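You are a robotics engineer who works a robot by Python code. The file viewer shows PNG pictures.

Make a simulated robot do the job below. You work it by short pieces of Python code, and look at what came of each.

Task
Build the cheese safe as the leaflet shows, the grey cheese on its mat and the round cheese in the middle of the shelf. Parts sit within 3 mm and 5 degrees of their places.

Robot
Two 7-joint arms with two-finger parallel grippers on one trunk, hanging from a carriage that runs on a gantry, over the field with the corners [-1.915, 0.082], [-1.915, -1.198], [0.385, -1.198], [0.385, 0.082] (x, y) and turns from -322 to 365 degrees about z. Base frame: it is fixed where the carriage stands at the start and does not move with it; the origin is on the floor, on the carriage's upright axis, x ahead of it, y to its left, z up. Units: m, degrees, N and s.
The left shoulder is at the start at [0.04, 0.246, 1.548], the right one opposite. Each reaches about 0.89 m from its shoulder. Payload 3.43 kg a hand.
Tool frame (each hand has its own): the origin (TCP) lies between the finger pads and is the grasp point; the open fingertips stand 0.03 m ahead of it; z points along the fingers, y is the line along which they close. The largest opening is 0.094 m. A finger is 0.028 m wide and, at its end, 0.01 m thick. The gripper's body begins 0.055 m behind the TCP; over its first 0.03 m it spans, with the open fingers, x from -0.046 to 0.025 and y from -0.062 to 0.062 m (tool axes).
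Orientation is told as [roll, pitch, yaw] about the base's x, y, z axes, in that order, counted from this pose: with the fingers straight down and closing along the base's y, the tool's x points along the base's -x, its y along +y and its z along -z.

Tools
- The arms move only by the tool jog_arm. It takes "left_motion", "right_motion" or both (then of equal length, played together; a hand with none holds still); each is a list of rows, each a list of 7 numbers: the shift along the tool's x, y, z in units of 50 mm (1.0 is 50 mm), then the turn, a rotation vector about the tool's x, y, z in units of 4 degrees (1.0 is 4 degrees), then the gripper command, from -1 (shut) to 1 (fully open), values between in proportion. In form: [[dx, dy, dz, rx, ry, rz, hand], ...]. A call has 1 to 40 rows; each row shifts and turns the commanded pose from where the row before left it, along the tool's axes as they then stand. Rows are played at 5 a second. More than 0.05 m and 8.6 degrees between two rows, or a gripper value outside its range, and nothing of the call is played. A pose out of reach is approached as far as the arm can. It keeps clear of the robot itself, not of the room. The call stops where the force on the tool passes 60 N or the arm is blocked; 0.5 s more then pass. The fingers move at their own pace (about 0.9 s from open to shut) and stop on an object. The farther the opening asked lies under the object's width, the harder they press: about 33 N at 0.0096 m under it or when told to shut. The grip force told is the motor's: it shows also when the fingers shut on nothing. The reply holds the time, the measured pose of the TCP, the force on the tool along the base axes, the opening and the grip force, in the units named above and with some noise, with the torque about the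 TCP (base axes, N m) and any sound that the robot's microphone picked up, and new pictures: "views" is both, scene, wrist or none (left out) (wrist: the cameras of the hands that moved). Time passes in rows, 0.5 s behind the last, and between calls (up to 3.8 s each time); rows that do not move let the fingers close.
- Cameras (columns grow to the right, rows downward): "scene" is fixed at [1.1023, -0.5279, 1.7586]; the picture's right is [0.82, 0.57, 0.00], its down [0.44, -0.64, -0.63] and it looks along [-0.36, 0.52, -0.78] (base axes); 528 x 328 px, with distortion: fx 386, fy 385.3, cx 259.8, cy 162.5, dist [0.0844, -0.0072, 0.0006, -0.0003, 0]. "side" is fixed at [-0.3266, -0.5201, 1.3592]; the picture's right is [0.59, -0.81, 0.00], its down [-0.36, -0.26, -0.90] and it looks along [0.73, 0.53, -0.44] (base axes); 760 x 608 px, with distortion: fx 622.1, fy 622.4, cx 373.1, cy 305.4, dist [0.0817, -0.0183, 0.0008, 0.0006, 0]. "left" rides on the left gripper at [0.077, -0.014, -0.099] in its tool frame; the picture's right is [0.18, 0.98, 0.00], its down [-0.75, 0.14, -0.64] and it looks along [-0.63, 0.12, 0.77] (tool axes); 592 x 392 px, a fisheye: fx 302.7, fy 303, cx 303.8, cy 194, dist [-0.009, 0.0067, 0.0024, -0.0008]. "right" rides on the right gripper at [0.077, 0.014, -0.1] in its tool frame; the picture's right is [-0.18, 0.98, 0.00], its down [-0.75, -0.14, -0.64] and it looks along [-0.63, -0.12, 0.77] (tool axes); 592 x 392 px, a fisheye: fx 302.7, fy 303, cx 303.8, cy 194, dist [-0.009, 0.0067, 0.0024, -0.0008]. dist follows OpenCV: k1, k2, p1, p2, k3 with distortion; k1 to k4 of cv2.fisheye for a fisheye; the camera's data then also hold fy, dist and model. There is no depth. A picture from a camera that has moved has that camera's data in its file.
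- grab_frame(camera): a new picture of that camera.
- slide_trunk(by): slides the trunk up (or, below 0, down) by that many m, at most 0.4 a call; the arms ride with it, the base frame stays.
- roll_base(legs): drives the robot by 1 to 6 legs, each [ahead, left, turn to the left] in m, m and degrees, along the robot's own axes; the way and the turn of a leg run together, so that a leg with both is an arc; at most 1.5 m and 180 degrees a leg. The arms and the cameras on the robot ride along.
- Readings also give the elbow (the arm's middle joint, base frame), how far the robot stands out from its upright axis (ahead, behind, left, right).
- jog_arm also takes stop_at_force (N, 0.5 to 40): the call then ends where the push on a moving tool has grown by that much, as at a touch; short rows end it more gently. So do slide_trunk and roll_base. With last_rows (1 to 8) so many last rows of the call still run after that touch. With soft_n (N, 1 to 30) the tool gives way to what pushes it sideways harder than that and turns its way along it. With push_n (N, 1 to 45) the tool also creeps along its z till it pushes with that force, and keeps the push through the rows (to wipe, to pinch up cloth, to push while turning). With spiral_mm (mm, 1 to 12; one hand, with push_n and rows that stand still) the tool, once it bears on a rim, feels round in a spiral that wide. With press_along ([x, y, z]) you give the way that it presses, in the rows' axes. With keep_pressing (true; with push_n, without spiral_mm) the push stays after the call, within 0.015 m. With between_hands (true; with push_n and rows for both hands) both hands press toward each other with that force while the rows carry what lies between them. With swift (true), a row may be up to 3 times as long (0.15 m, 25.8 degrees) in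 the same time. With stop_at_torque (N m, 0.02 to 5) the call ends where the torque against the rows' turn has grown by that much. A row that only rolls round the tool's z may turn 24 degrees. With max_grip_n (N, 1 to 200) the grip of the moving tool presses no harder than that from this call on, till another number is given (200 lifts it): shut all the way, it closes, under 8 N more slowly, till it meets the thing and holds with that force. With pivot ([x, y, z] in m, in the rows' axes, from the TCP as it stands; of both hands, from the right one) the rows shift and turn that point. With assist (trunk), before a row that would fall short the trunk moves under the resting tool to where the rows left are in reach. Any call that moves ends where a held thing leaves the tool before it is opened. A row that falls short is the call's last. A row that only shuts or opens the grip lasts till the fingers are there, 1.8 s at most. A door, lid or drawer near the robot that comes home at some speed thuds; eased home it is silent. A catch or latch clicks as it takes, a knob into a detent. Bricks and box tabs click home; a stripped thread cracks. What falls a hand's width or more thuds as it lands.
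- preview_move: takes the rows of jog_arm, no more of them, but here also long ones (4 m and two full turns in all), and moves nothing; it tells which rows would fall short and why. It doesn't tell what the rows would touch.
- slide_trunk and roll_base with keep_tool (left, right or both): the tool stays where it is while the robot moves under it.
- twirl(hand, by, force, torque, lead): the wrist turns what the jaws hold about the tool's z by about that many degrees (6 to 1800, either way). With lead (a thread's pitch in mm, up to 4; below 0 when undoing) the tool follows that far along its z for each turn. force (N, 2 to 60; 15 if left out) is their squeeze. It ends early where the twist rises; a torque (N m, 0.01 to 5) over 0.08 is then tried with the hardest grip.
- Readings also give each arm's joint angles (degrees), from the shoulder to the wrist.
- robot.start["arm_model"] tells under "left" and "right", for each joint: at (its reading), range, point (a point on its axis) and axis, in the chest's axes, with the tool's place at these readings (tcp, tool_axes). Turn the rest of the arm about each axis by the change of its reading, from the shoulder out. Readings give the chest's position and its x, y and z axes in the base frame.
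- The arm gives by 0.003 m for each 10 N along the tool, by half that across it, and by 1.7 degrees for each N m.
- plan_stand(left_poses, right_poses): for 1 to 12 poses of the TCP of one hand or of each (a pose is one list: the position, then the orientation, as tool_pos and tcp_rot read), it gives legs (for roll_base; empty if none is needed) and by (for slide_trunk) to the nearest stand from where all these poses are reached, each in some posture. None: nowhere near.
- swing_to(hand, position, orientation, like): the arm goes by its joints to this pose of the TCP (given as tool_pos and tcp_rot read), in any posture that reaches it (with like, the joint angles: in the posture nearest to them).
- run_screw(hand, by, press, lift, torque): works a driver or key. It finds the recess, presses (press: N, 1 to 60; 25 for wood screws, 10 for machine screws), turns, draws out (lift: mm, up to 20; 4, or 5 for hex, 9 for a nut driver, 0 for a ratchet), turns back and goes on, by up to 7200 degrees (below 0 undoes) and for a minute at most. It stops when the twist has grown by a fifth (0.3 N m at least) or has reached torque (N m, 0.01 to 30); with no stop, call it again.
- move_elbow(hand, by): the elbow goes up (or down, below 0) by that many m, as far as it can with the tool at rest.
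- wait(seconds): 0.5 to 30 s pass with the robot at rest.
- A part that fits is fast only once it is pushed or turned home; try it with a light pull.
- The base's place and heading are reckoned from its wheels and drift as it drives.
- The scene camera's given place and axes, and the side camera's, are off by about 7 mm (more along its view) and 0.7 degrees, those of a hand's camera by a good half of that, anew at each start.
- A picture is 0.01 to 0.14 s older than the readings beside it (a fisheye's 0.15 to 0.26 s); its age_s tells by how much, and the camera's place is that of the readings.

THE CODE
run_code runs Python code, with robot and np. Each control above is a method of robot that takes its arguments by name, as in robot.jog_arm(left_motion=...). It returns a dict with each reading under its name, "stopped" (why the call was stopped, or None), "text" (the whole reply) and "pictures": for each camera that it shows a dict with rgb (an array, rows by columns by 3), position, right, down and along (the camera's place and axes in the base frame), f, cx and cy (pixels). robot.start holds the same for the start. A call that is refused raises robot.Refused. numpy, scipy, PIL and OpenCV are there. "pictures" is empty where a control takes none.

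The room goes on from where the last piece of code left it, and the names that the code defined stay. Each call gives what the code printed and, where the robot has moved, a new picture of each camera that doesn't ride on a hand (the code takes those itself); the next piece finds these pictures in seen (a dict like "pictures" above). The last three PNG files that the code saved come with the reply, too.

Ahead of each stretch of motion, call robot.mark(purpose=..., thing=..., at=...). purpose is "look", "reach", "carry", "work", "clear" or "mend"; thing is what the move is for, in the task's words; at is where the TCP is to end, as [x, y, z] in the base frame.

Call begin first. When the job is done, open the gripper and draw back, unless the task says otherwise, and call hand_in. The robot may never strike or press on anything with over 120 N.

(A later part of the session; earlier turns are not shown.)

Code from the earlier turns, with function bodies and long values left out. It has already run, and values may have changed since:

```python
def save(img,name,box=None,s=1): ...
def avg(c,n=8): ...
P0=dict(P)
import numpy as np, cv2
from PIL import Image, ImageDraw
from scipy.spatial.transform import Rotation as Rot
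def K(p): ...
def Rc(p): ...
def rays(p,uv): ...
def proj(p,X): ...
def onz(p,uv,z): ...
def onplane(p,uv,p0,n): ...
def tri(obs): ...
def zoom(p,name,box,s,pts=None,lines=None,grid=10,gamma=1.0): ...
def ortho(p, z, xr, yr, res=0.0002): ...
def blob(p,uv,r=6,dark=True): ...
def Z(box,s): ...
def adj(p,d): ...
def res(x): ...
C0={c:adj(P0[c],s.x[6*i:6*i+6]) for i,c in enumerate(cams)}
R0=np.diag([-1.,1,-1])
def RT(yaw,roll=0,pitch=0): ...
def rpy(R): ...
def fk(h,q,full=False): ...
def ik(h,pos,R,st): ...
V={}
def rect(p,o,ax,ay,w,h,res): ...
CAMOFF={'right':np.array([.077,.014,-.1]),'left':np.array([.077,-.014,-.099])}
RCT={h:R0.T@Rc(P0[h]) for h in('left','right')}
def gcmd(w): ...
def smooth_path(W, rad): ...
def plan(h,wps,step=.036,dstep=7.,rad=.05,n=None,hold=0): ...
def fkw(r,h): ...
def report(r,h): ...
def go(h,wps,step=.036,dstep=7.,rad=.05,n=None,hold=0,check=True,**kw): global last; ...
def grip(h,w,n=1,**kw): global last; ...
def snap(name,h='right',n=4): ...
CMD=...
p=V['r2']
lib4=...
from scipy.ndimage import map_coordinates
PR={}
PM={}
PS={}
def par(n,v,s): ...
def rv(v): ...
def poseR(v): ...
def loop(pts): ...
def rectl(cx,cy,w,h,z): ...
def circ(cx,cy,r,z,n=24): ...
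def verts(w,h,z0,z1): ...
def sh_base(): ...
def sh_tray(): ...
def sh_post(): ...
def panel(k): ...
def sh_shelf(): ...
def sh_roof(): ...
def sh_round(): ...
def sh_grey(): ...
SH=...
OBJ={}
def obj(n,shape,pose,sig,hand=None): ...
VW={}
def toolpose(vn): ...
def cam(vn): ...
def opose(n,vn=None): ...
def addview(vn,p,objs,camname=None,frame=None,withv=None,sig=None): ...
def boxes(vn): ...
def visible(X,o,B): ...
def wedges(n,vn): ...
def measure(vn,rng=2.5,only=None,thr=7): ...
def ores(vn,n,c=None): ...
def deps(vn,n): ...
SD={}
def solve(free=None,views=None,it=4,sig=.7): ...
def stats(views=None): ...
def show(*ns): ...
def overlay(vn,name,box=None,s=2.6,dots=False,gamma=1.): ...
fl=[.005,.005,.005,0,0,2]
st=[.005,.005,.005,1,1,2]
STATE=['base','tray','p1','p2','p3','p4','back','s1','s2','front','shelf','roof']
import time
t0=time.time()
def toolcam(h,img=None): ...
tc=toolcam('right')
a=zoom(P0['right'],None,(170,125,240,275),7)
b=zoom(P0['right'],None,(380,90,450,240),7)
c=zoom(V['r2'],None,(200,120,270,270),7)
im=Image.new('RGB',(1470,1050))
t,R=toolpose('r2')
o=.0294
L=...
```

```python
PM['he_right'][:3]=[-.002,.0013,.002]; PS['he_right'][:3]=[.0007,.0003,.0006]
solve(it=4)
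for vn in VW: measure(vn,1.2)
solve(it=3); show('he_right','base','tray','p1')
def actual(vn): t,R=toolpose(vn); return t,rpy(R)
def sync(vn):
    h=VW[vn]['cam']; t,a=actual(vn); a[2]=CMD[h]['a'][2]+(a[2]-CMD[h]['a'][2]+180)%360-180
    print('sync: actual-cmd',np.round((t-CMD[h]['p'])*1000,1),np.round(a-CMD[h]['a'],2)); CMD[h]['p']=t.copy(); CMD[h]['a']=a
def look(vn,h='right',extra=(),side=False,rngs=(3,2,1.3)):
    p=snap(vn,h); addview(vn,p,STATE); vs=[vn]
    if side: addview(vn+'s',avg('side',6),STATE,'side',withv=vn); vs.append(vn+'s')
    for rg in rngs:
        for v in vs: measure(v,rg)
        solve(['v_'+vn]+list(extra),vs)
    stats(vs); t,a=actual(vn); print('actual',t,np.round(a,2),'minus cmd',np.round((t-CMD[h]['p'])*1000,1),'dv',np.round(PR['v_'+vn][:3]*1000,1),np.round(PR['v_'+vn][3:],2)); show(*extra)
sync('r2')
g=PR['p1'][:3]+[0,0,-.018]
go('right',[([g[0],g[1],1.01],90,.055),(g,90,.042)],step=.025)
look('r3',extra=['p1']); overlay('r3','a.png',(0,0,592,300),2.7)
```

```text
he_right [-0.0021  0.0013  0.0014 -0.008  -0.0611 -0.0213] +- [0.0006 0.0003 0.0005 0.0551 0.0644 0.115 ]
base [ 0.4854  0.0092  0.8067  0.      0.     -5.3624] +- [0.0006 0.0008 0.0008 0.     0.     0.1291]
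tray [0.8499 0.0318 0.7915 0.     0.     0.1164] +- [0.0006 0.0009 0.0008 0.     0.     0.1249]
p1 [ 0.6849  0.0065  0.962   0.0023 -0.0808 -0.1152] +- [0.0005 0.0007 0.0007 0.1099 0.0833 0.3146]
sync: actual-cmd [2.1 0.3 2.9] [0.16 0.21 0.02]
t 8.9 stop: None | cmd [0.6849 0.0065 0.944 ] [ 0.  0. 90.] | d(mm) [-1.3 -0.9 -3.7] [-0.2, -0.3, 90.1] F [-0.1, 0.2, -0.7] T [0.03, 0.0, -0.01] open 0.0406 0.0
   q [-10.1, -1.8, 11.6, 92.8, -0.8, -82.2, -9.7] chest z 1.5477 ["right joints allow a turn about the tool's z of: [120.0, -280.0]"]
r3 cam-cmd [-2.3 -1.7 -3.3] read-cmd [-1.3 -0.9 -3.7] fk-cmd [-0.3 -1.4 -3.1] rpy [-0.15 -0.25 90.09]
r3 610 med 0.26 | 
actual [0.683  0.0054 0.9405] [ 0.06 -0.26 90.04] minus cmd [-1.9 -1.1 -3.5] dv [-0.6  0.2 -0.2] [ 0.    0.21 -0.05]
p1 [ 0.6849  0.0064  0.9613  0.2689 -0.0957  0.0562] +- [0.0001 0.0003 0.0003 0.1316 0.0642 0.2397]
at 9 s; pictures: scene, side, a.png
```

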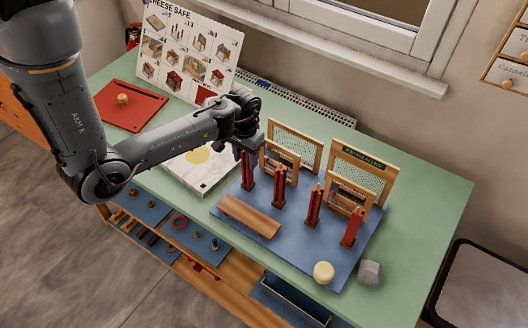

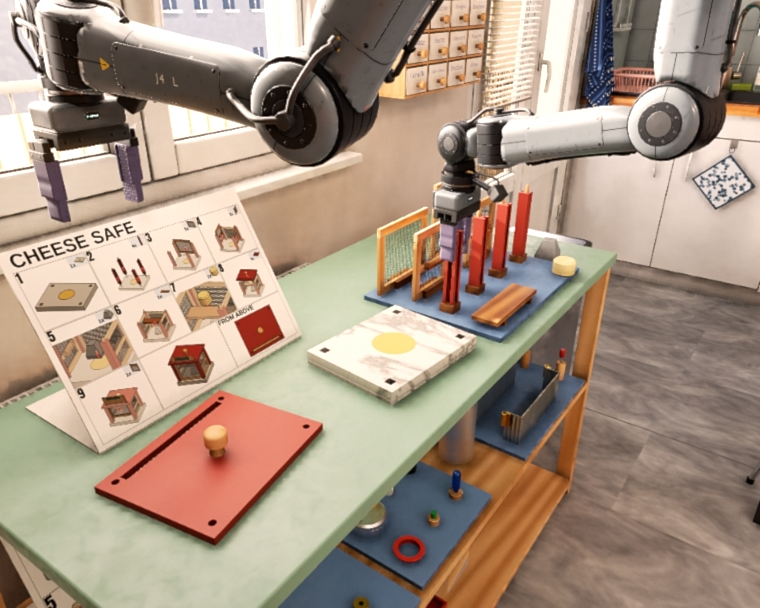

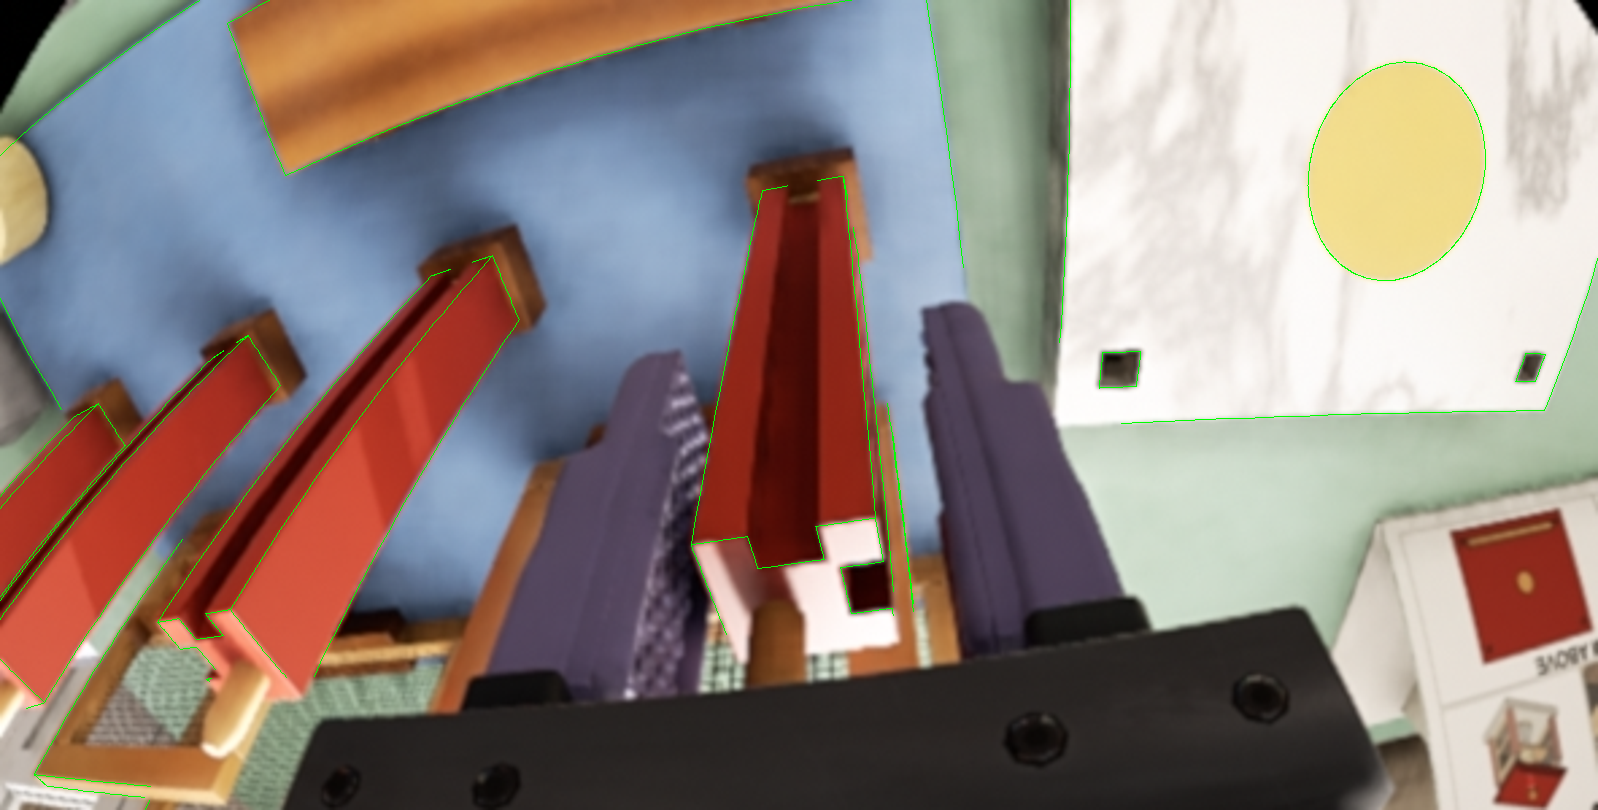

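```python
CMD['right']['p']=CMD['right']['p']-np.array([.0021,.0003,.0029])+np.array([.00036,-.00028,0]); CMD['right']['a']=CMD['right']['a']-[.16,.21,.02]
look('r3b',extra=[])
print(np.abs(V['r3b']['rgb'].astype(float)-V['r3']['rgb']).mean(), V['r3b']['age_s'],V['r3']['age_s'])
print(V['r3b']['position'],V['r3']['position'])
```

```text
r3b cam-cmd [-0.6 -1.1 -0.4] read-cmd [ 0.4 -0.3 -0.8] fk-cmd [ 1.4 -0.8 -0.2] rpy [-0.15 -0.25 90.09]
r3b 610 med 0.26 | 
actual [0.683  0.0054 0.9405] [ 0.06 -0.26 90.03] minus cmd [-0.2 -0.5 -0.6] dv [-0.6  0.2 -0.2] [ 0.    0.21 -0.05]
3.285834942084942 0.203 0.203
[ 0.6685 -0.0727  1.0403] [ 0.6685 -0.0727  1.0403]
at 9 s; pictures: none, as the robot has not moved
```

```python
del VW['r3b']
PS['v_r2']=np.array([.0015]*3+[.2]*3)
def glob(n=2,rg=1.3):
    for i in range(n):
        for vn in VW: measure(vn,rg)
        solve(it=3)
    stats()
glob(3); show('he_right','base','tray','p1','d_post','v_r0','v_r1','v_r2','v_r3','f_start'); print(actual('r3'))
```

```text
scene0 727 med 0.12 | side0 995 med 0.14 | l0 373 med 0.15 | r0 346 med 0.14 | r2 748 med 0.16 | r1 188 med 0.18 | scene2 697 med 0.12 | side2 991 med 0.13 | r3 616 med 0.19 | 
he_right [-0.0022  0.0012  0.0014 -0.1239 -0.0448 -0.037 ] +- [0.0006 0.0003 0.0005 0.052  0.0612 0.1146]
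base [ 0.4851  0.0088  0.8067  0.      0.     -5.3201] +- [0.0006 0.0008 0.0007 0.     0.     0.1246]
tray [0.8498 0.0317 0.7915 0.     0.     0.156 ] +- [0.0006 0.0008 0.0008 0.     0.     0.1238]
p1 [ 0.6847  0.0061  0.9617  0.1459 -0.118   0.016 ] +- [0.0005 0.0007 0.0006 0.0954 0.0589 0.219 ]
d_post [0.0238 0.0089 0.0058 0.153 ] +- [0.0001 0.0001 0.0001 0.0004]
v_r0 [ 0.0001 -0.0001 -0.0004 -0.0424  0.0188 -0.0079] +- [0.0005 0.0005 0.0004 0.0529 0.0546 0.0579]
v_r1 [ 0.0006  0.0002  0.0005  0.0118 -0.0478  0.0271] +- [0.0004 0.0004 0.0004 0.0542 0.0527 0.0487]
v_r2 [-0.0005 -0.001   0.0006  0.1168 -0.0982  0.0277] +- [0.0004 0.0004 0.0004 0.0672 0.0519 0.0504]
v_r3 [-0.0005 -0.0001  0.0002 -0.0101  0.1098 -0.017 ] +- [0.0004 0.0004 0.0004 0.0504 0.0464 0.0473]
f_start [ 0.0001 -0.0022  0.      0.      0.      0.037 ] +- [0.0011 0.0011 0.     0.     0.     0.0886]
(array([0.6831, 0.0051, 0.9408]), array([-0.0441, -0.245 , 90.0707]))
at 9 s; pictures: none, as the robot has not moved
```

```python
def bpt(x,y,z=0): return PR['base'][:3]+poseR(PR['base'])@np.array([x,y,z])
def inhand(n,vn,new,h='right'):
    t,R=toolpose(vn); Rh=R@R0.T; return setin(n,t,Rh,new,h)
def topose(t,R):
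    z=R[:,2]; ax=np.cross([0,0,1],z); Rt=rv(ax*np.arcsin(min(1,np.linalg.norm(ax)))/max(np.linalg.norm(ax),1e-12)); Rz=Rt.T@R; a=Rot.from_matrix(Rt).as_rotvec(degrees=True)
    return np.r_[t,a[0],a[1],np.degrees(np.arctan2(Rz[1,0],Rz[0,0]))]
def take(n,h='right'):
    c=CMD[h]; Rh=RT(c['a'][2],c['a'][0],c['a'][1])@R0.T; v=topose(Rh.T@(PR[n][:3]-c['p']),Rh.T@poseR(PR[n]))
    obj(n+'h',OBJ[n][0],v,[.002,.001,.002,.7,1.5,1.5],h); STATE.remove(n); STATE.append(n+'h'); print('in hand',v)
c=CMD['right']['p']; g=c+[.0016,.001,0]
go('right',[(g,[.05,-.05,90.1],.03)],n=1)
grip('right',0)
take('p1')
hNE=bpt(.1,.075); off=PR['p1h'][2]; HP=.153
robot.mark(purpose='carry',thing='first post',at=[float(hNE[0]),float(hNE[1]),float(hNE[2]+HP-off)])
top=g[2]+.045
go('right',[([g[0],g[1],g[2]+.025],None),([g[0],g[1],top],None),([hNE[0],hNE[1],top],90+PR['base'][5]),([hNE[0],hNE[1],hNE[2]+HP-off+.03],None)],step=.02,rad=.018,hold=2)
look('r4',extra=['p1h'],side=True); overlay('r4','a.png',(0,0,592,300),2.7); overlay('r4s','b.png',(350,200,450,330),9)
```

```text
t 9.5 stop: None | cmd [0.6848 0.0069 0.9411] [ 0.05 -0.05 90.1 ] | d(mm) [ 0.6 -1.1  0.1] [-0.2, -0.3, 90.1] F [-0.5, -0.1, -0.3] T [0.0, 0.0, 0.02] open 0.0299 0.1
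   q [-9.8, -1.8, 11.9, 92.5, -0.9, -82.3, -9.8] chest z 1.5477 ["right joints allow a turn about the tool's z of: [120.0, -280.0]"]
t 10.3 stop: None | cmd [0.6848 0.0069 0.9411] [ 0.05 -0.05 90.1 ] | d(mm) [ 0.8 -1.   0.1] [0.3, 0.1, 90.0] F [0.1, 0.0, 0.9] T [0.03, 0.03, 0.02] open 0.0276 32.8
   q [-9.5, -2.2, 12.6, 92.3, -1.3, -82.6, -10.2] chest z 1.5477 ['left_mean force: [-0.09, -0.23, -0.16]', 'right_mean force: [-0.07, 0.08, 0.19]', "right joints allow a turn about the tool's z of: [120.0, -280.0]"]
in hand [ -0.0008   0.0001   0.0207  -0.1683  -0.0957 -90.0839]
t 13.1 stop: None | cmd [0.5916 0.0742 0.969 ] [ 0.      0.     84.6799] | d(mm) [2.4 0.8 1.5] [0.0, 0.0, 84.7] F [0.6, 0.1, -0.4] T [0.03, 0.01, 0.03] open 0.0276 33.2
   q [0.0, -0.3, -4.1, 87.2, 6.1, -87.1, 4.5] chest z 1.5477 ['left_mean force: [0.42, -0.24, 0.35]', 'right_mean force: [0.56, 0.06, -0.44]', "right joints allow a turn about the tool's z of: [140.0, -300.0]"]
r4 cam-cmd [ 1.1 -0.3  0.2] read-cmd [2.4 0.8 1.5] fk-cmd [2.  0.4 1.1] rpy [ 0.03 -0.02 84.73]
r4 507 med 0.2 | r4s 941 med 0.13 | 
actual [0.594  0.0746 0.9708] [ 0.06 -0.01 84.78] minus cmd [2.4 0.4 1.7] dv [0.6 0.1 0.8] [-0.01  0.03  0.05]
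p1h [  0.0002   0.0002   0.021   -0.3445  -0.195  -90.9629] +- [0.0003 0.0001 0.0003 0.0616 0.128  0.3429]
at 13 s; pictures: scene, side, a.png, b.png
```

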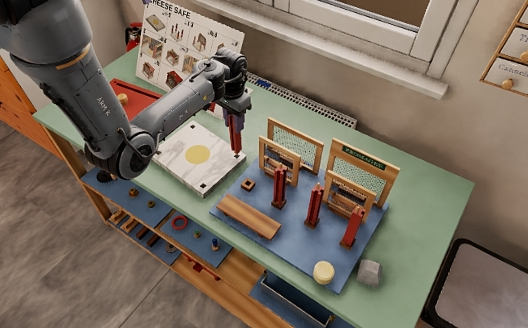

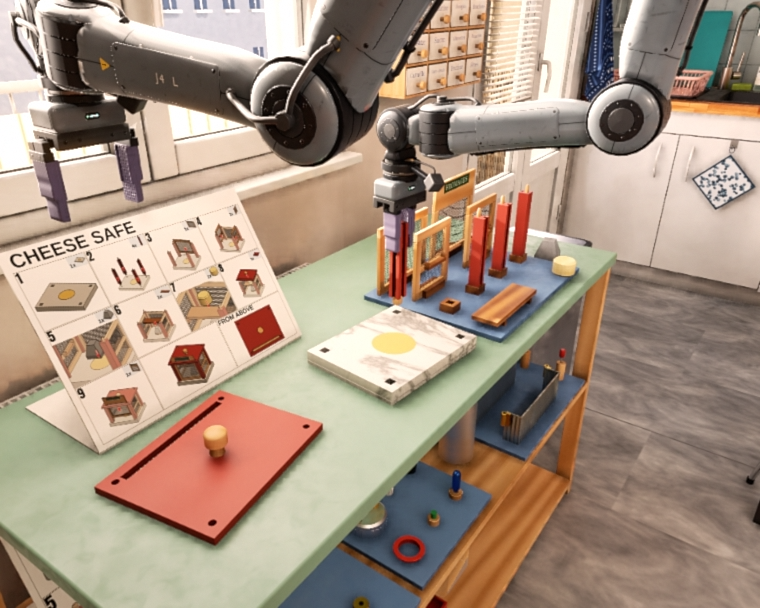

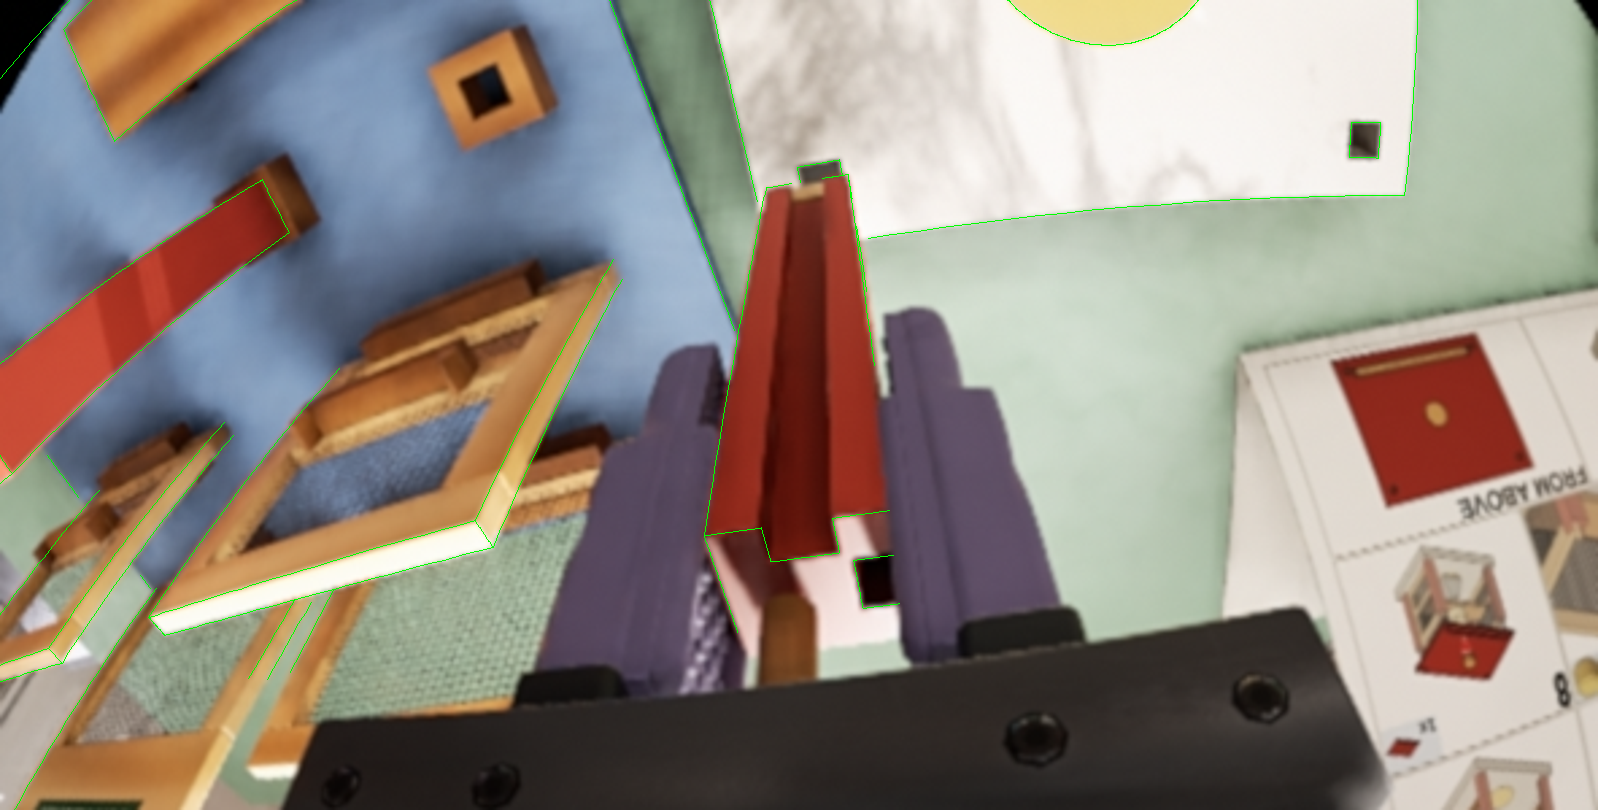

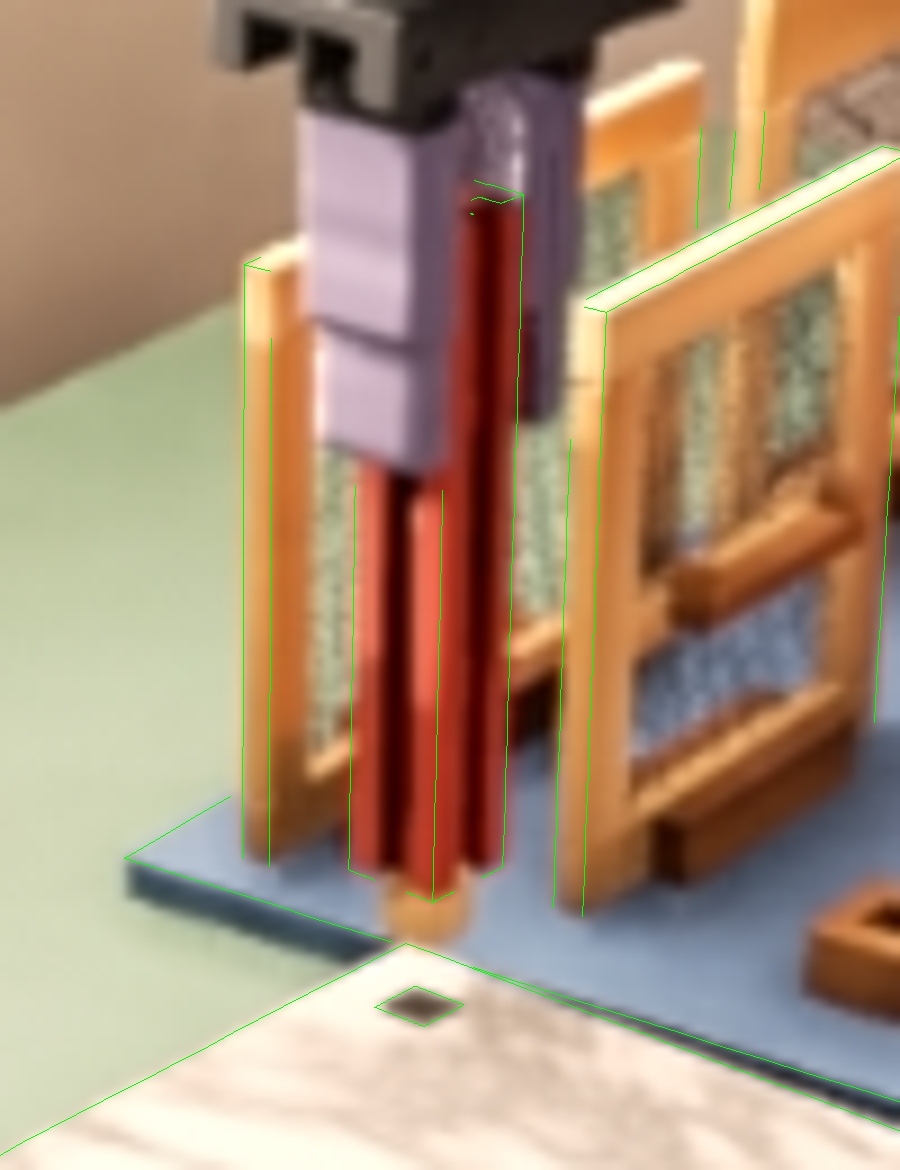

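```python
def posterr(n,vn,hole):
    t,R=opose(n,vn); tip=t+R@[0,0,-HP-.015]; a=topose(t,R)
    print('top-hole',np.round((t-hole)*1000,1),'tip-hole',np.round((tip-hole)*1000,1),'tilt',np.round(a[3:5],2),'yaw err',round((a[5]-PR['base'][5]+45)%90-45,2))
def aim(n,vn,pos,yaw,k=1.,kr=1.):
    # command that brings held thing n to pose (pos, upright, yaw); keeps k of the present actual-command offset
    h=OBJ[n][1]; v=PR[n]; Rh=rv([0,0,np.radians(yaw)])@poseR(v).T; t=np.array(pos)-Rh@v[:3]; a=rpy(Rh@R0)
    c=CMD[h]; a[2]=c['a'][2]+(a[2]-c['a'][2]+180)%360-180
    if vn:
        ta,aa=actual(vn); p=VW[vn]['p']; t=t-k*(ta-p['tcmd']); a=a-kr*((aa-p['acmd']+180)%360-180)
    return t,a
glob(1); hNE=bpt(.1,.075); posterr('p1h','r4',hNE); show('p1h','base')
t,a=aim('p1h','r4',hNE+[0,0,HP+.019],PR['base'][5]); print(t,a)
go('right',[(t,a)],step=.008,hold=2)
look('r5',extra=['p1h'],side=True); posterr('p1h','r5',hNE); overlay('r5','a.png',(230,20,380,130),9); overlay('r5s','b.png',(370,270,430,330),14)
```

```text
scene0 727 med 0.12 | side0 994 med 0.14 | l0 372 med 0.16 | r0 346 med 0.16 | r2 746 med 0.16 | r1 188 med 0.19 | scene2 697 med 0.12 | side2 990 med 0.14 | r3 615 med 0.19 | r4 507 med 0.16 | r4s 941 med 0.12 | 
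top-hole [  2.1   0.5 185.2] tip-hole [ 3.   1.1 17.2] tilt [ 0.21 -0.31] yaw err -0.8
p1h [  0.0001   0.0003   0.0211  -0.3268  -0.2107 -90.9073] +- [0.0007 0.0003 0.0006 0.0781 0.1459 0.3578]
base [ 0.4848  0.0088  0.8063  0.      0.     -5.3488] +- [0.0005 0.0007 0.0007 0.     0.     0.116 ]
[0.5893 0.0736 0.9558] [ 0.2868  0.233  85.4765]
t 14.3 stop: None | cmd [0.5893 0.0736 0.9558] [ 0.2868  0.233  85.4765] | d(mm) [ 2.3 -0.5 -0.8] [0.4, 0.3, 85.3] F [0.6, -0.8, -0.7] T [0.01, -0.01, 0.01] open 0.0276 32.9
   q [0.4, -1.0, -3.4, 84.3, 5.5, -85.0, 4.0] chest z 1.5477 ['left_mean force: [0.2, -0.35, -0.2]', 'right_mean force: [-0.43, -0.32, -0.37]', "right joints allow a turn about the tool's z of: [120.0, -330.0]"]
r5 cam-cmd [-1.  -0.9 -1.9] read-cmd [ 2.3 -0.5 -0.8] fk-cmd [ 1.8 -0.2 -0.8] rpy [ 0.46  0.4  85.2 ]
r5 453 med 0.18 | r5s 921 med 0.13 | 
actual [0.59   0.0734 0.9551] [ 0.49  0.4  85.32] minus cmd [ 0.6 -0.2 -0.7] dv [-0.4  0.3  0.5] [0.01 0.03 0.12]
p1h [ -0.0001   0.0003   0.0213  -0.349   -0.3169 -90.727 ] +- [0.0003 0.0001 0.0003 0.0597 0.1148 0.343 ]
top-hole [ -1.5  -0.7 170.1] tip-hole [-2.  -0.9  2.1] tilt [-0.07  0.15] yaw err -0.06
at 14 s; pictures: scene, side, a.png, b.png
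```

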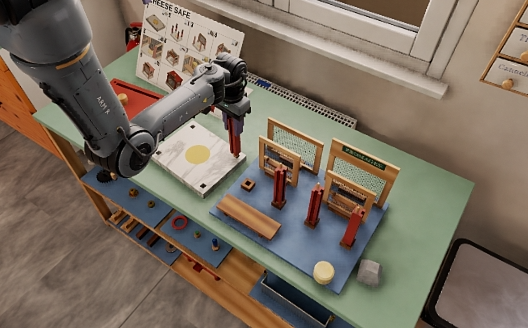

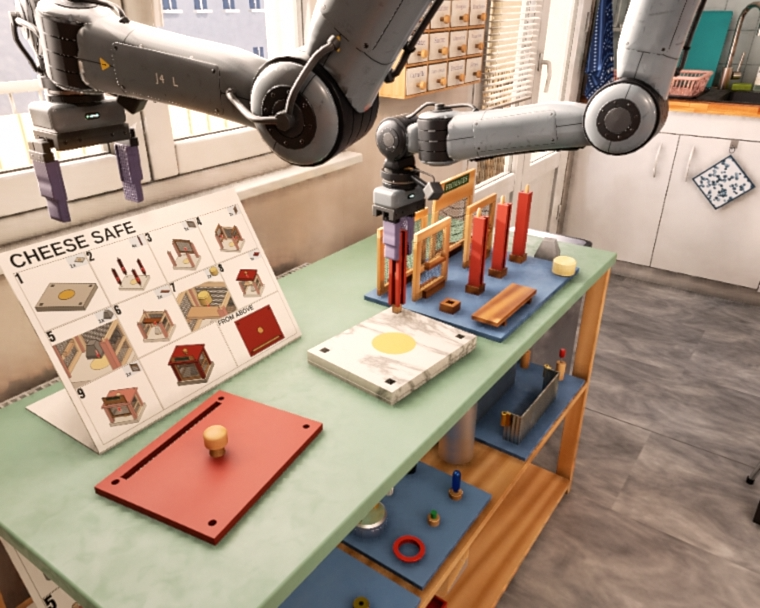

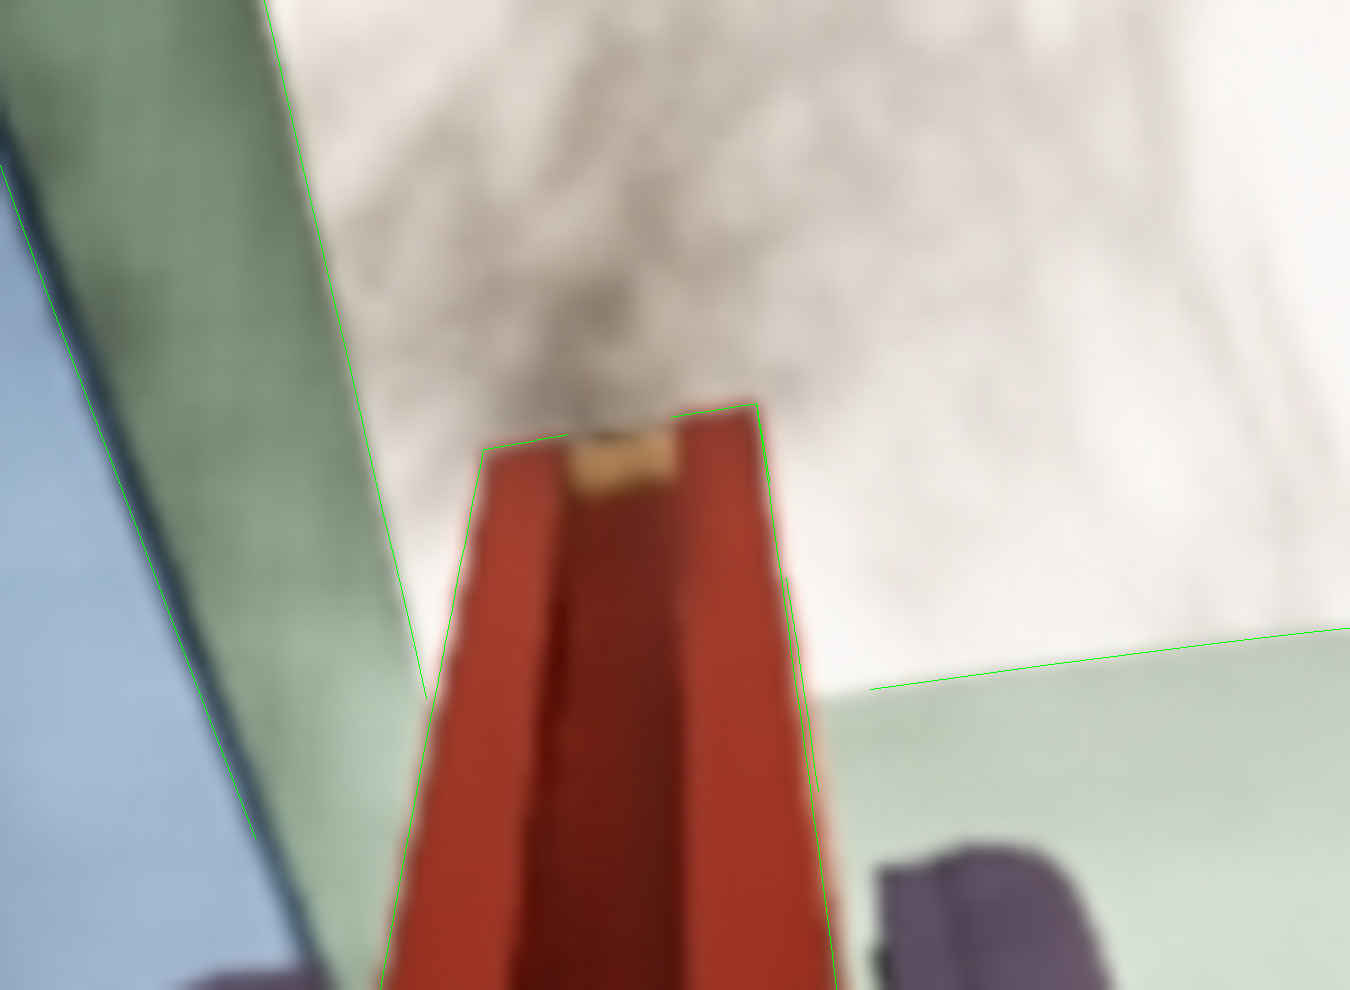

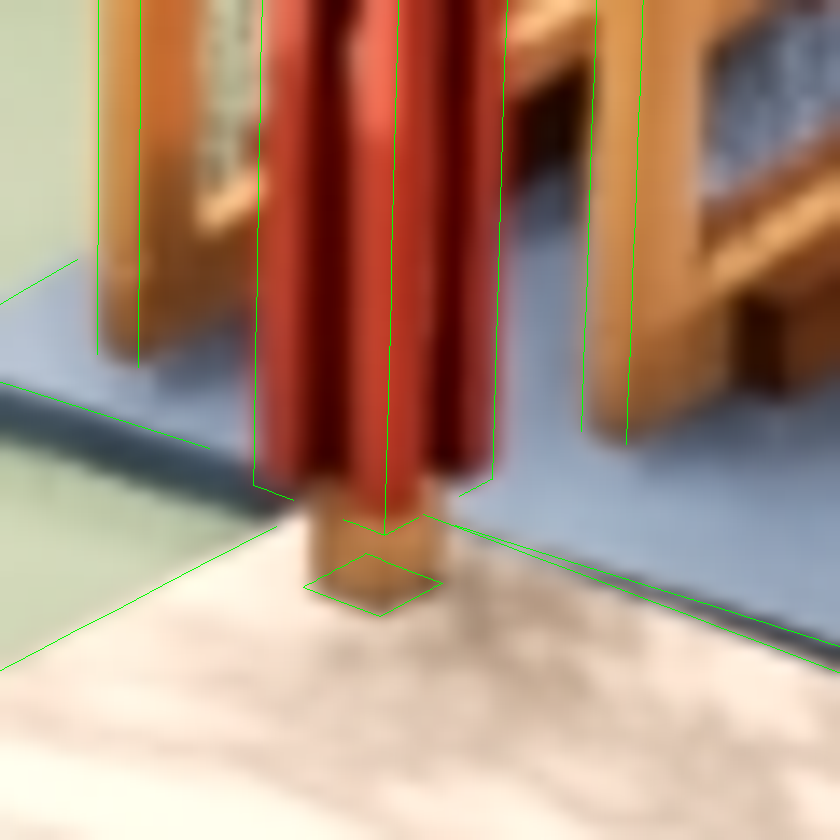

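```python
t,a=aim('p1h',None,hNE+[0,0,HP+.018],PR['base'][5]); print(t,a)
a[:2]-=.1
go('right',[(t,a)],n=1,hold=3)
look('r6',extra=['p1h'],side=True); posterr('p1h','r6',hNE); overlay('r6','a.png',(230,20,380,130),9); overlay('r6s','b.png',(370,270,430,330),14)
```

```text
[0.5916 0.0741 0.956 ] [ 0.349   0.3169 85.3791]
t 15.2 stop: None | cmd [0.5916 0.0741 0.956 ] [ 0.249   0.2169 85.3791] | d(mm) [ 1.3  0.7 -0.1] [0.4, 0.3, 85.3] F [-1.3, -0.5, -0.4] T [-0.04, 0.0, 0.04] open 0.0276 33.0
   q [0.5, -0.9, -3.1, 84.2, 5.4, -85.1, 3.8] chest z 1.5477 ['left_mean force: [-0.15, -0.15, -0.14]', 'right_mean force: [-0.03, 0.13, -0.5]', "right joints allow a turn about the tool's z of: [120.0, -330.0]"]
r6 cam-cmd [ 0.4  0.9 -1.2] read-cmd [ 1.3  0.7 -0.1] fk-cmd [ 2.4 -0.2 -1. ] rpy [ 0.42  0.33 85.23]
r6 460 med 0.16 | r6s 926 med 0.12 | 
actual [0.5928 0.0742 0.9557] [ 0.44  0.36 85.31] minus cmd [ 1.3  0.1 -0.3] dv [-0.1 -0.4  0.4] [-0.03  0.02  0.08]
p1h [  0.0001   0.0002   0.021   -0.3201  -0.2561 -90.741 ] +- [0.0003 0.0001 0.0003 0.0592 0.115  0.3377]
top-hole [  1.4   0.3 170.4] tip-hole [1.  0.1 2.4] tilt [-0.09  0.12] yaw err -0.08
at 15 s; pictures: scene, side, a.png, b.png
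```

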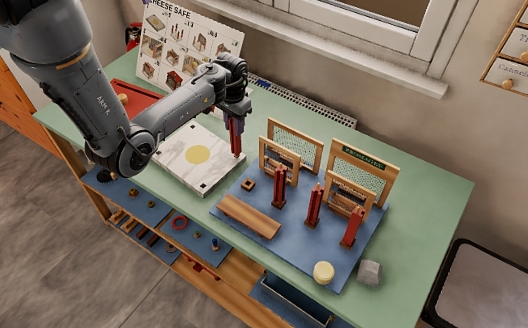

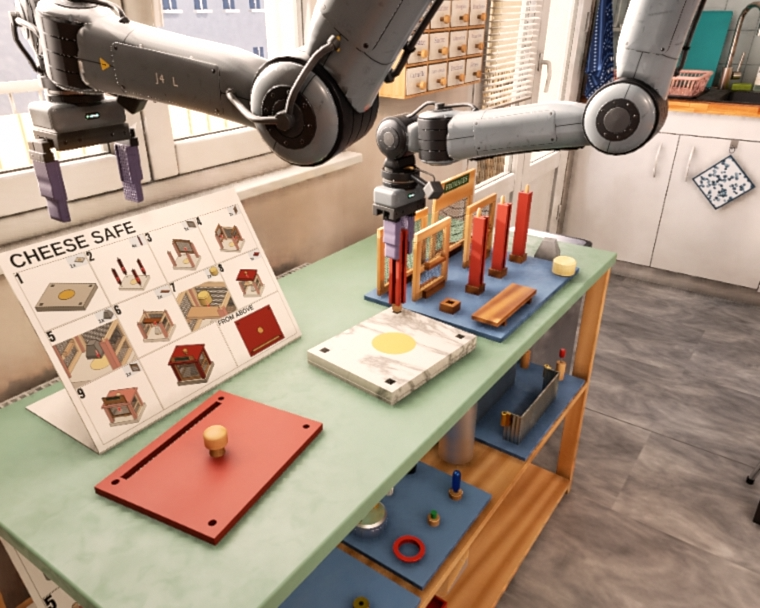

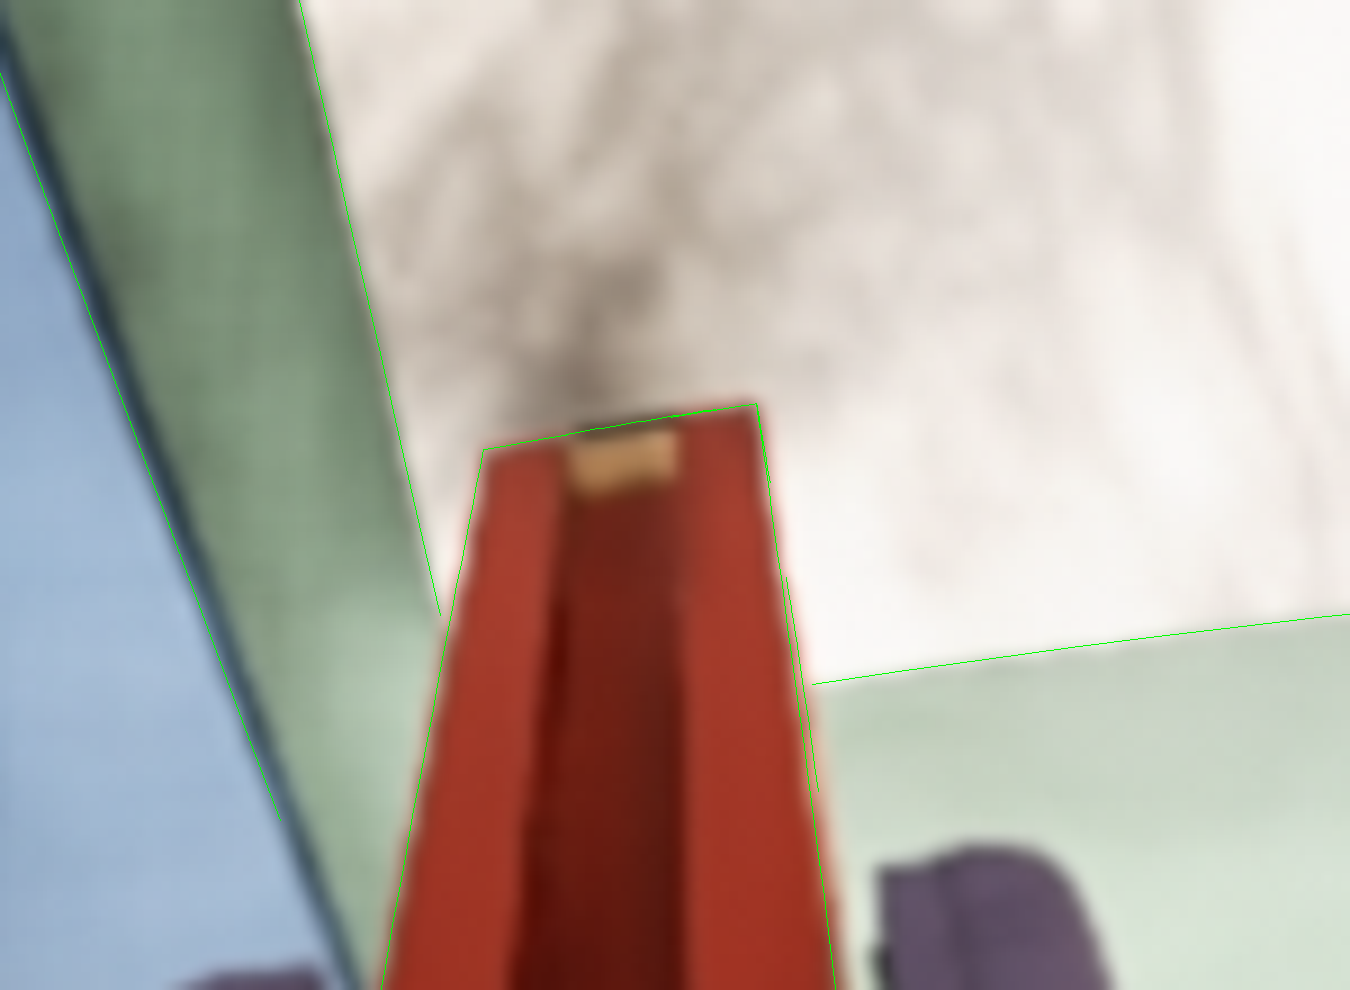

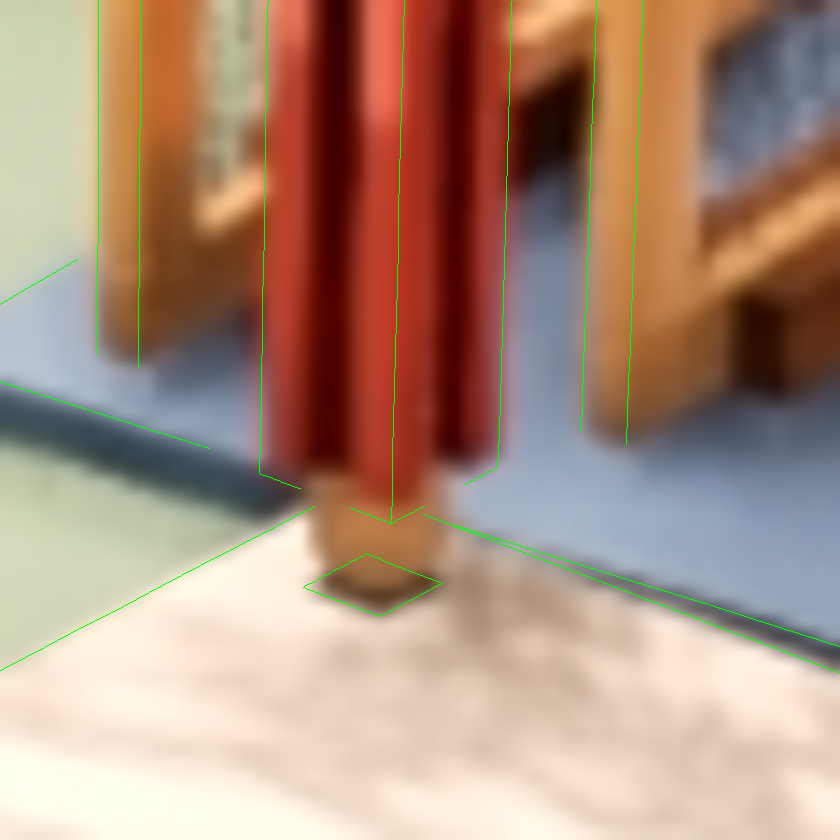

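```python
c=CMD['right']['p'].copy(); a=CMD['right']['a'].copy(); a[:2]-=.05
e=c+[-.001,-.0001,-.0205]
robot.mark(purpose='work',thing='first post',at=e.tolist())
r=go('right',[(c+[-.001,-.0001,-.003],a),(e,a)],step=.005,rad=.002,hold=2,stop_at_force=14)
look('r7',extra=[],side=True); posterr('p1h','r7',hNE); overlay('r7','a.png',(230,20,380,130),9); overlay('r7s','b.png',(370,270,430,330),14)
```

```text
t 17.2 stop: None | cmd [0.5906 0.074  0.9355] [ 0.199   0.1669 85.3791] | d(mm) [1.9 0.5 1.4] [0.3, 0.3, 85.2] F [-0.2, 0.4, 1.6] T [-0.06, 0.0, -0.01] open 0.0276 33.1
   q [1.4, -1.2, -2.9, 80.2, 5.2, -82.0, 3.8] chest z 1.5477 ['left_mean force: [0.07, 0.5, 0.4]', 'right_mean force: [-0.09, -0.53, 0.93]', "right joints allow a turn about the tool's z of: [90.0, -330.0]"]
r7 cam-cmd [ 1.5  1.2 -0.2] read-cmd [1.9 0.5 1.4] fk-cmd [2.2 1.3 1. ] rpy [ 0.33  0.42 85.23]
r7 407 med 0.2 | r7s 870 med 0.12 | 
actual [0.5921 0.0751 0.9367] [ 0.4   0.41 85.29] minus cmd [1.5 1.1 1.2] dv [-0.3  0.1  0.5] [0.01 0.07 0.07]
top-hole [  0.7   1.3 151.4] tip-hole [  0.4   0.8 -16.6] tilt [-0.15  0.09] yaw err -0.1
at 17 s; pictures: scene, side, a.png, b.png
```

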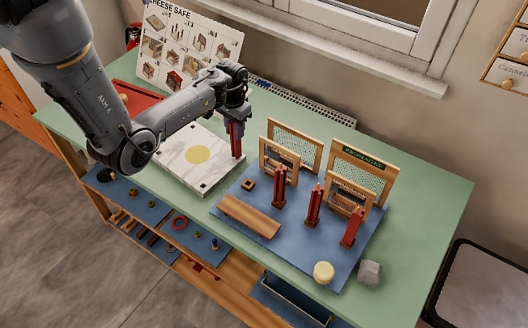

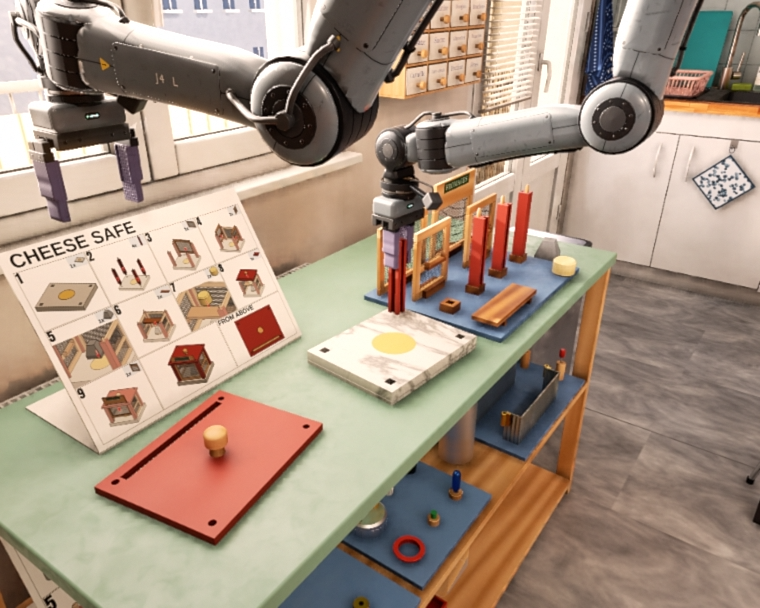

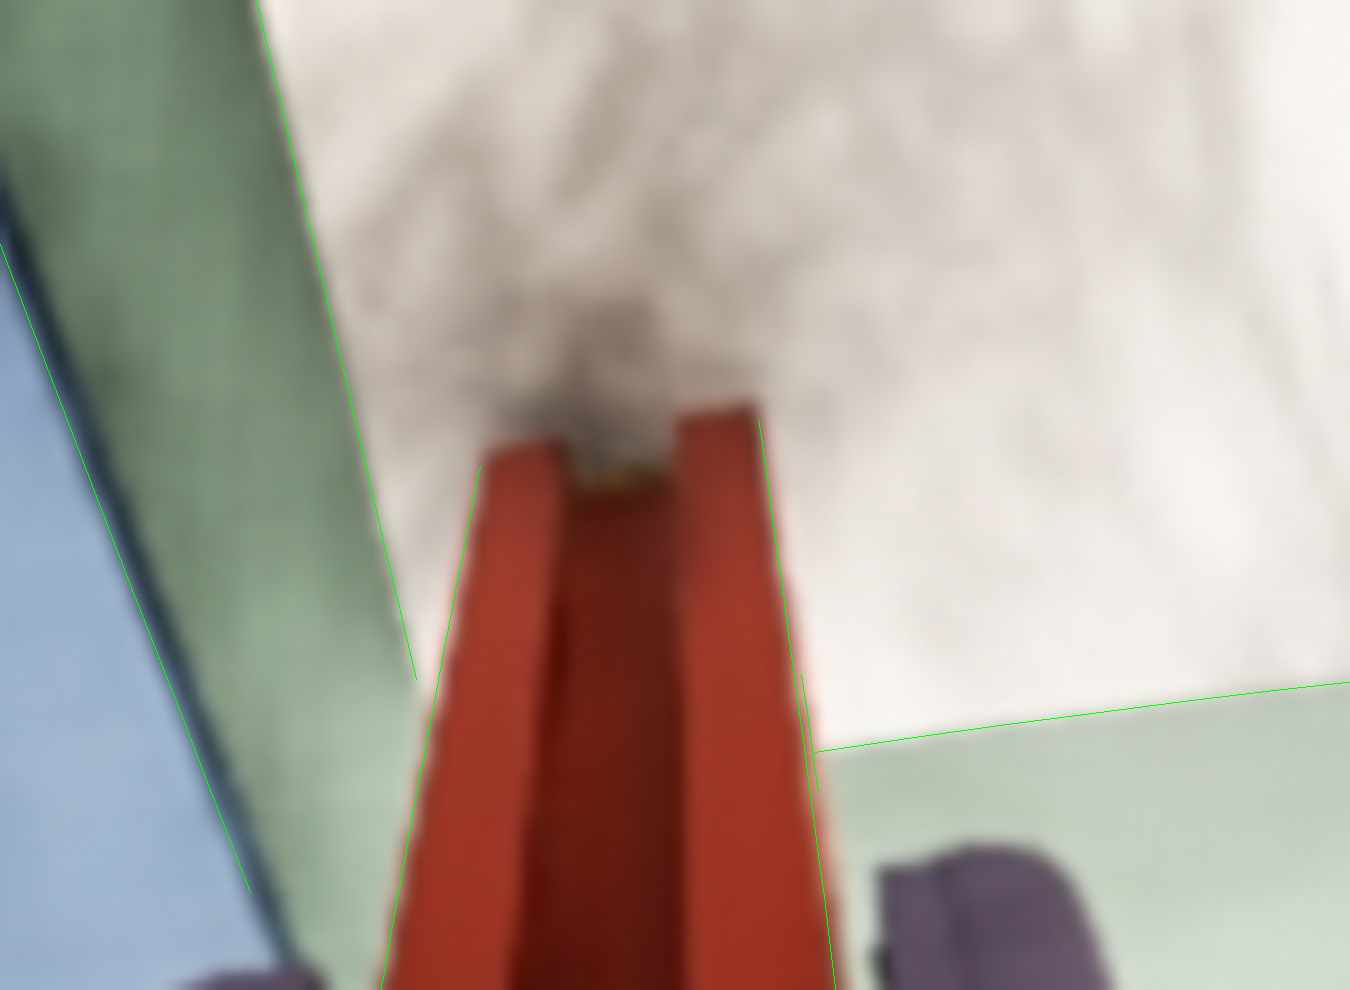

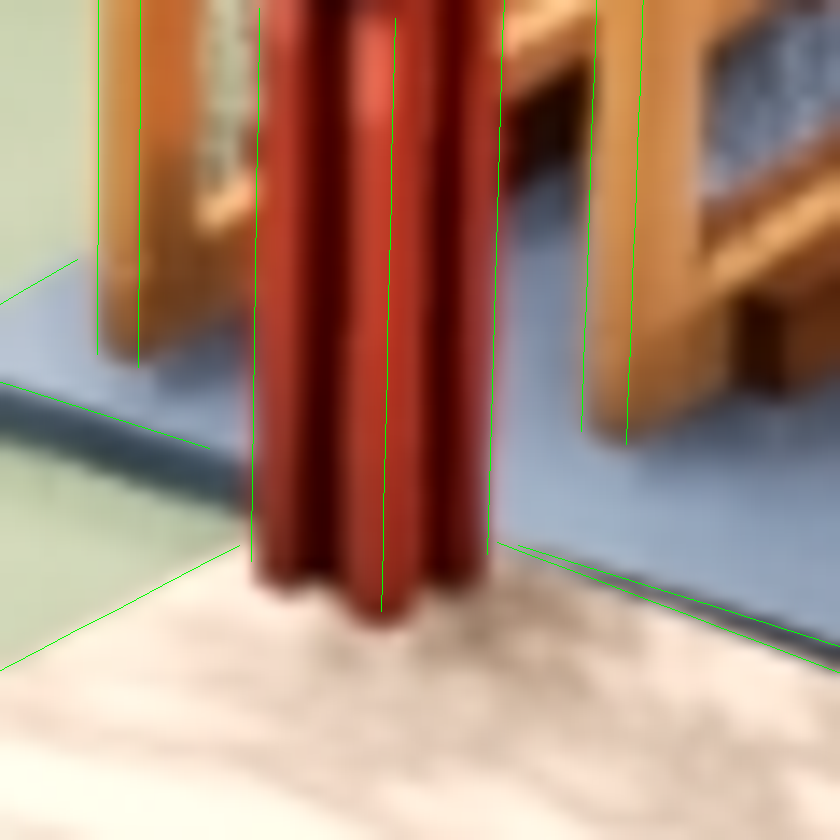

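```python
c=CMD['right']['p'].copy()
r=go('right',[(c+[-.0003,-.0005,-.0035],None)],n=2,hold=2)
look('r8',extra=[],side=False); posterr('p1h','r8',hNE)
```

```text
t 18.1 stop: None | cmd [0.5903 0.0735 0.932 ] [ 0.199   0.1669 85.3791] | d(mm) [1.9 1.2 4.8] [0.2, 0.3, 85.2] F [0.4, -1.6, 11.4] T [-0.14, -0.11, -0.01] open 0.0276 32.8
   q [1.5, -1.1, -3.2, 80.1, 5.4, -82.0, 3.9] chest z 1.5478 ['left_mean force: [-0.09, 0.16, 0.07]', 'right_mean force: [0.65, -2.14, 10.48]', "right joints allow a turn about the tool's z of: [90.0, -330.0]"]
r8 cam-cmd [0.6 1.9 3.3] read-cmd [1.9 1.2 4.8] fk-cmd [2.4 2.5 4.8] rpy [ 0.27  0.43 85.25]
r8 406 med 0.19 | 
actual [0.5918 0.0752 0.9368] [ 0.25  0.45 85.29] minus cmd [1.5 1.7 4.8] dv [-0.1 -0.1  0.5] [-0.01 -0.01  0.03]
top-hole [  0.3   1.4 151.5] tip-hole [  0.5   0.8 -16.5] tilt [-0.19 -0.05] yaw err -0.1
at 18 s; pictures: scene, side
```

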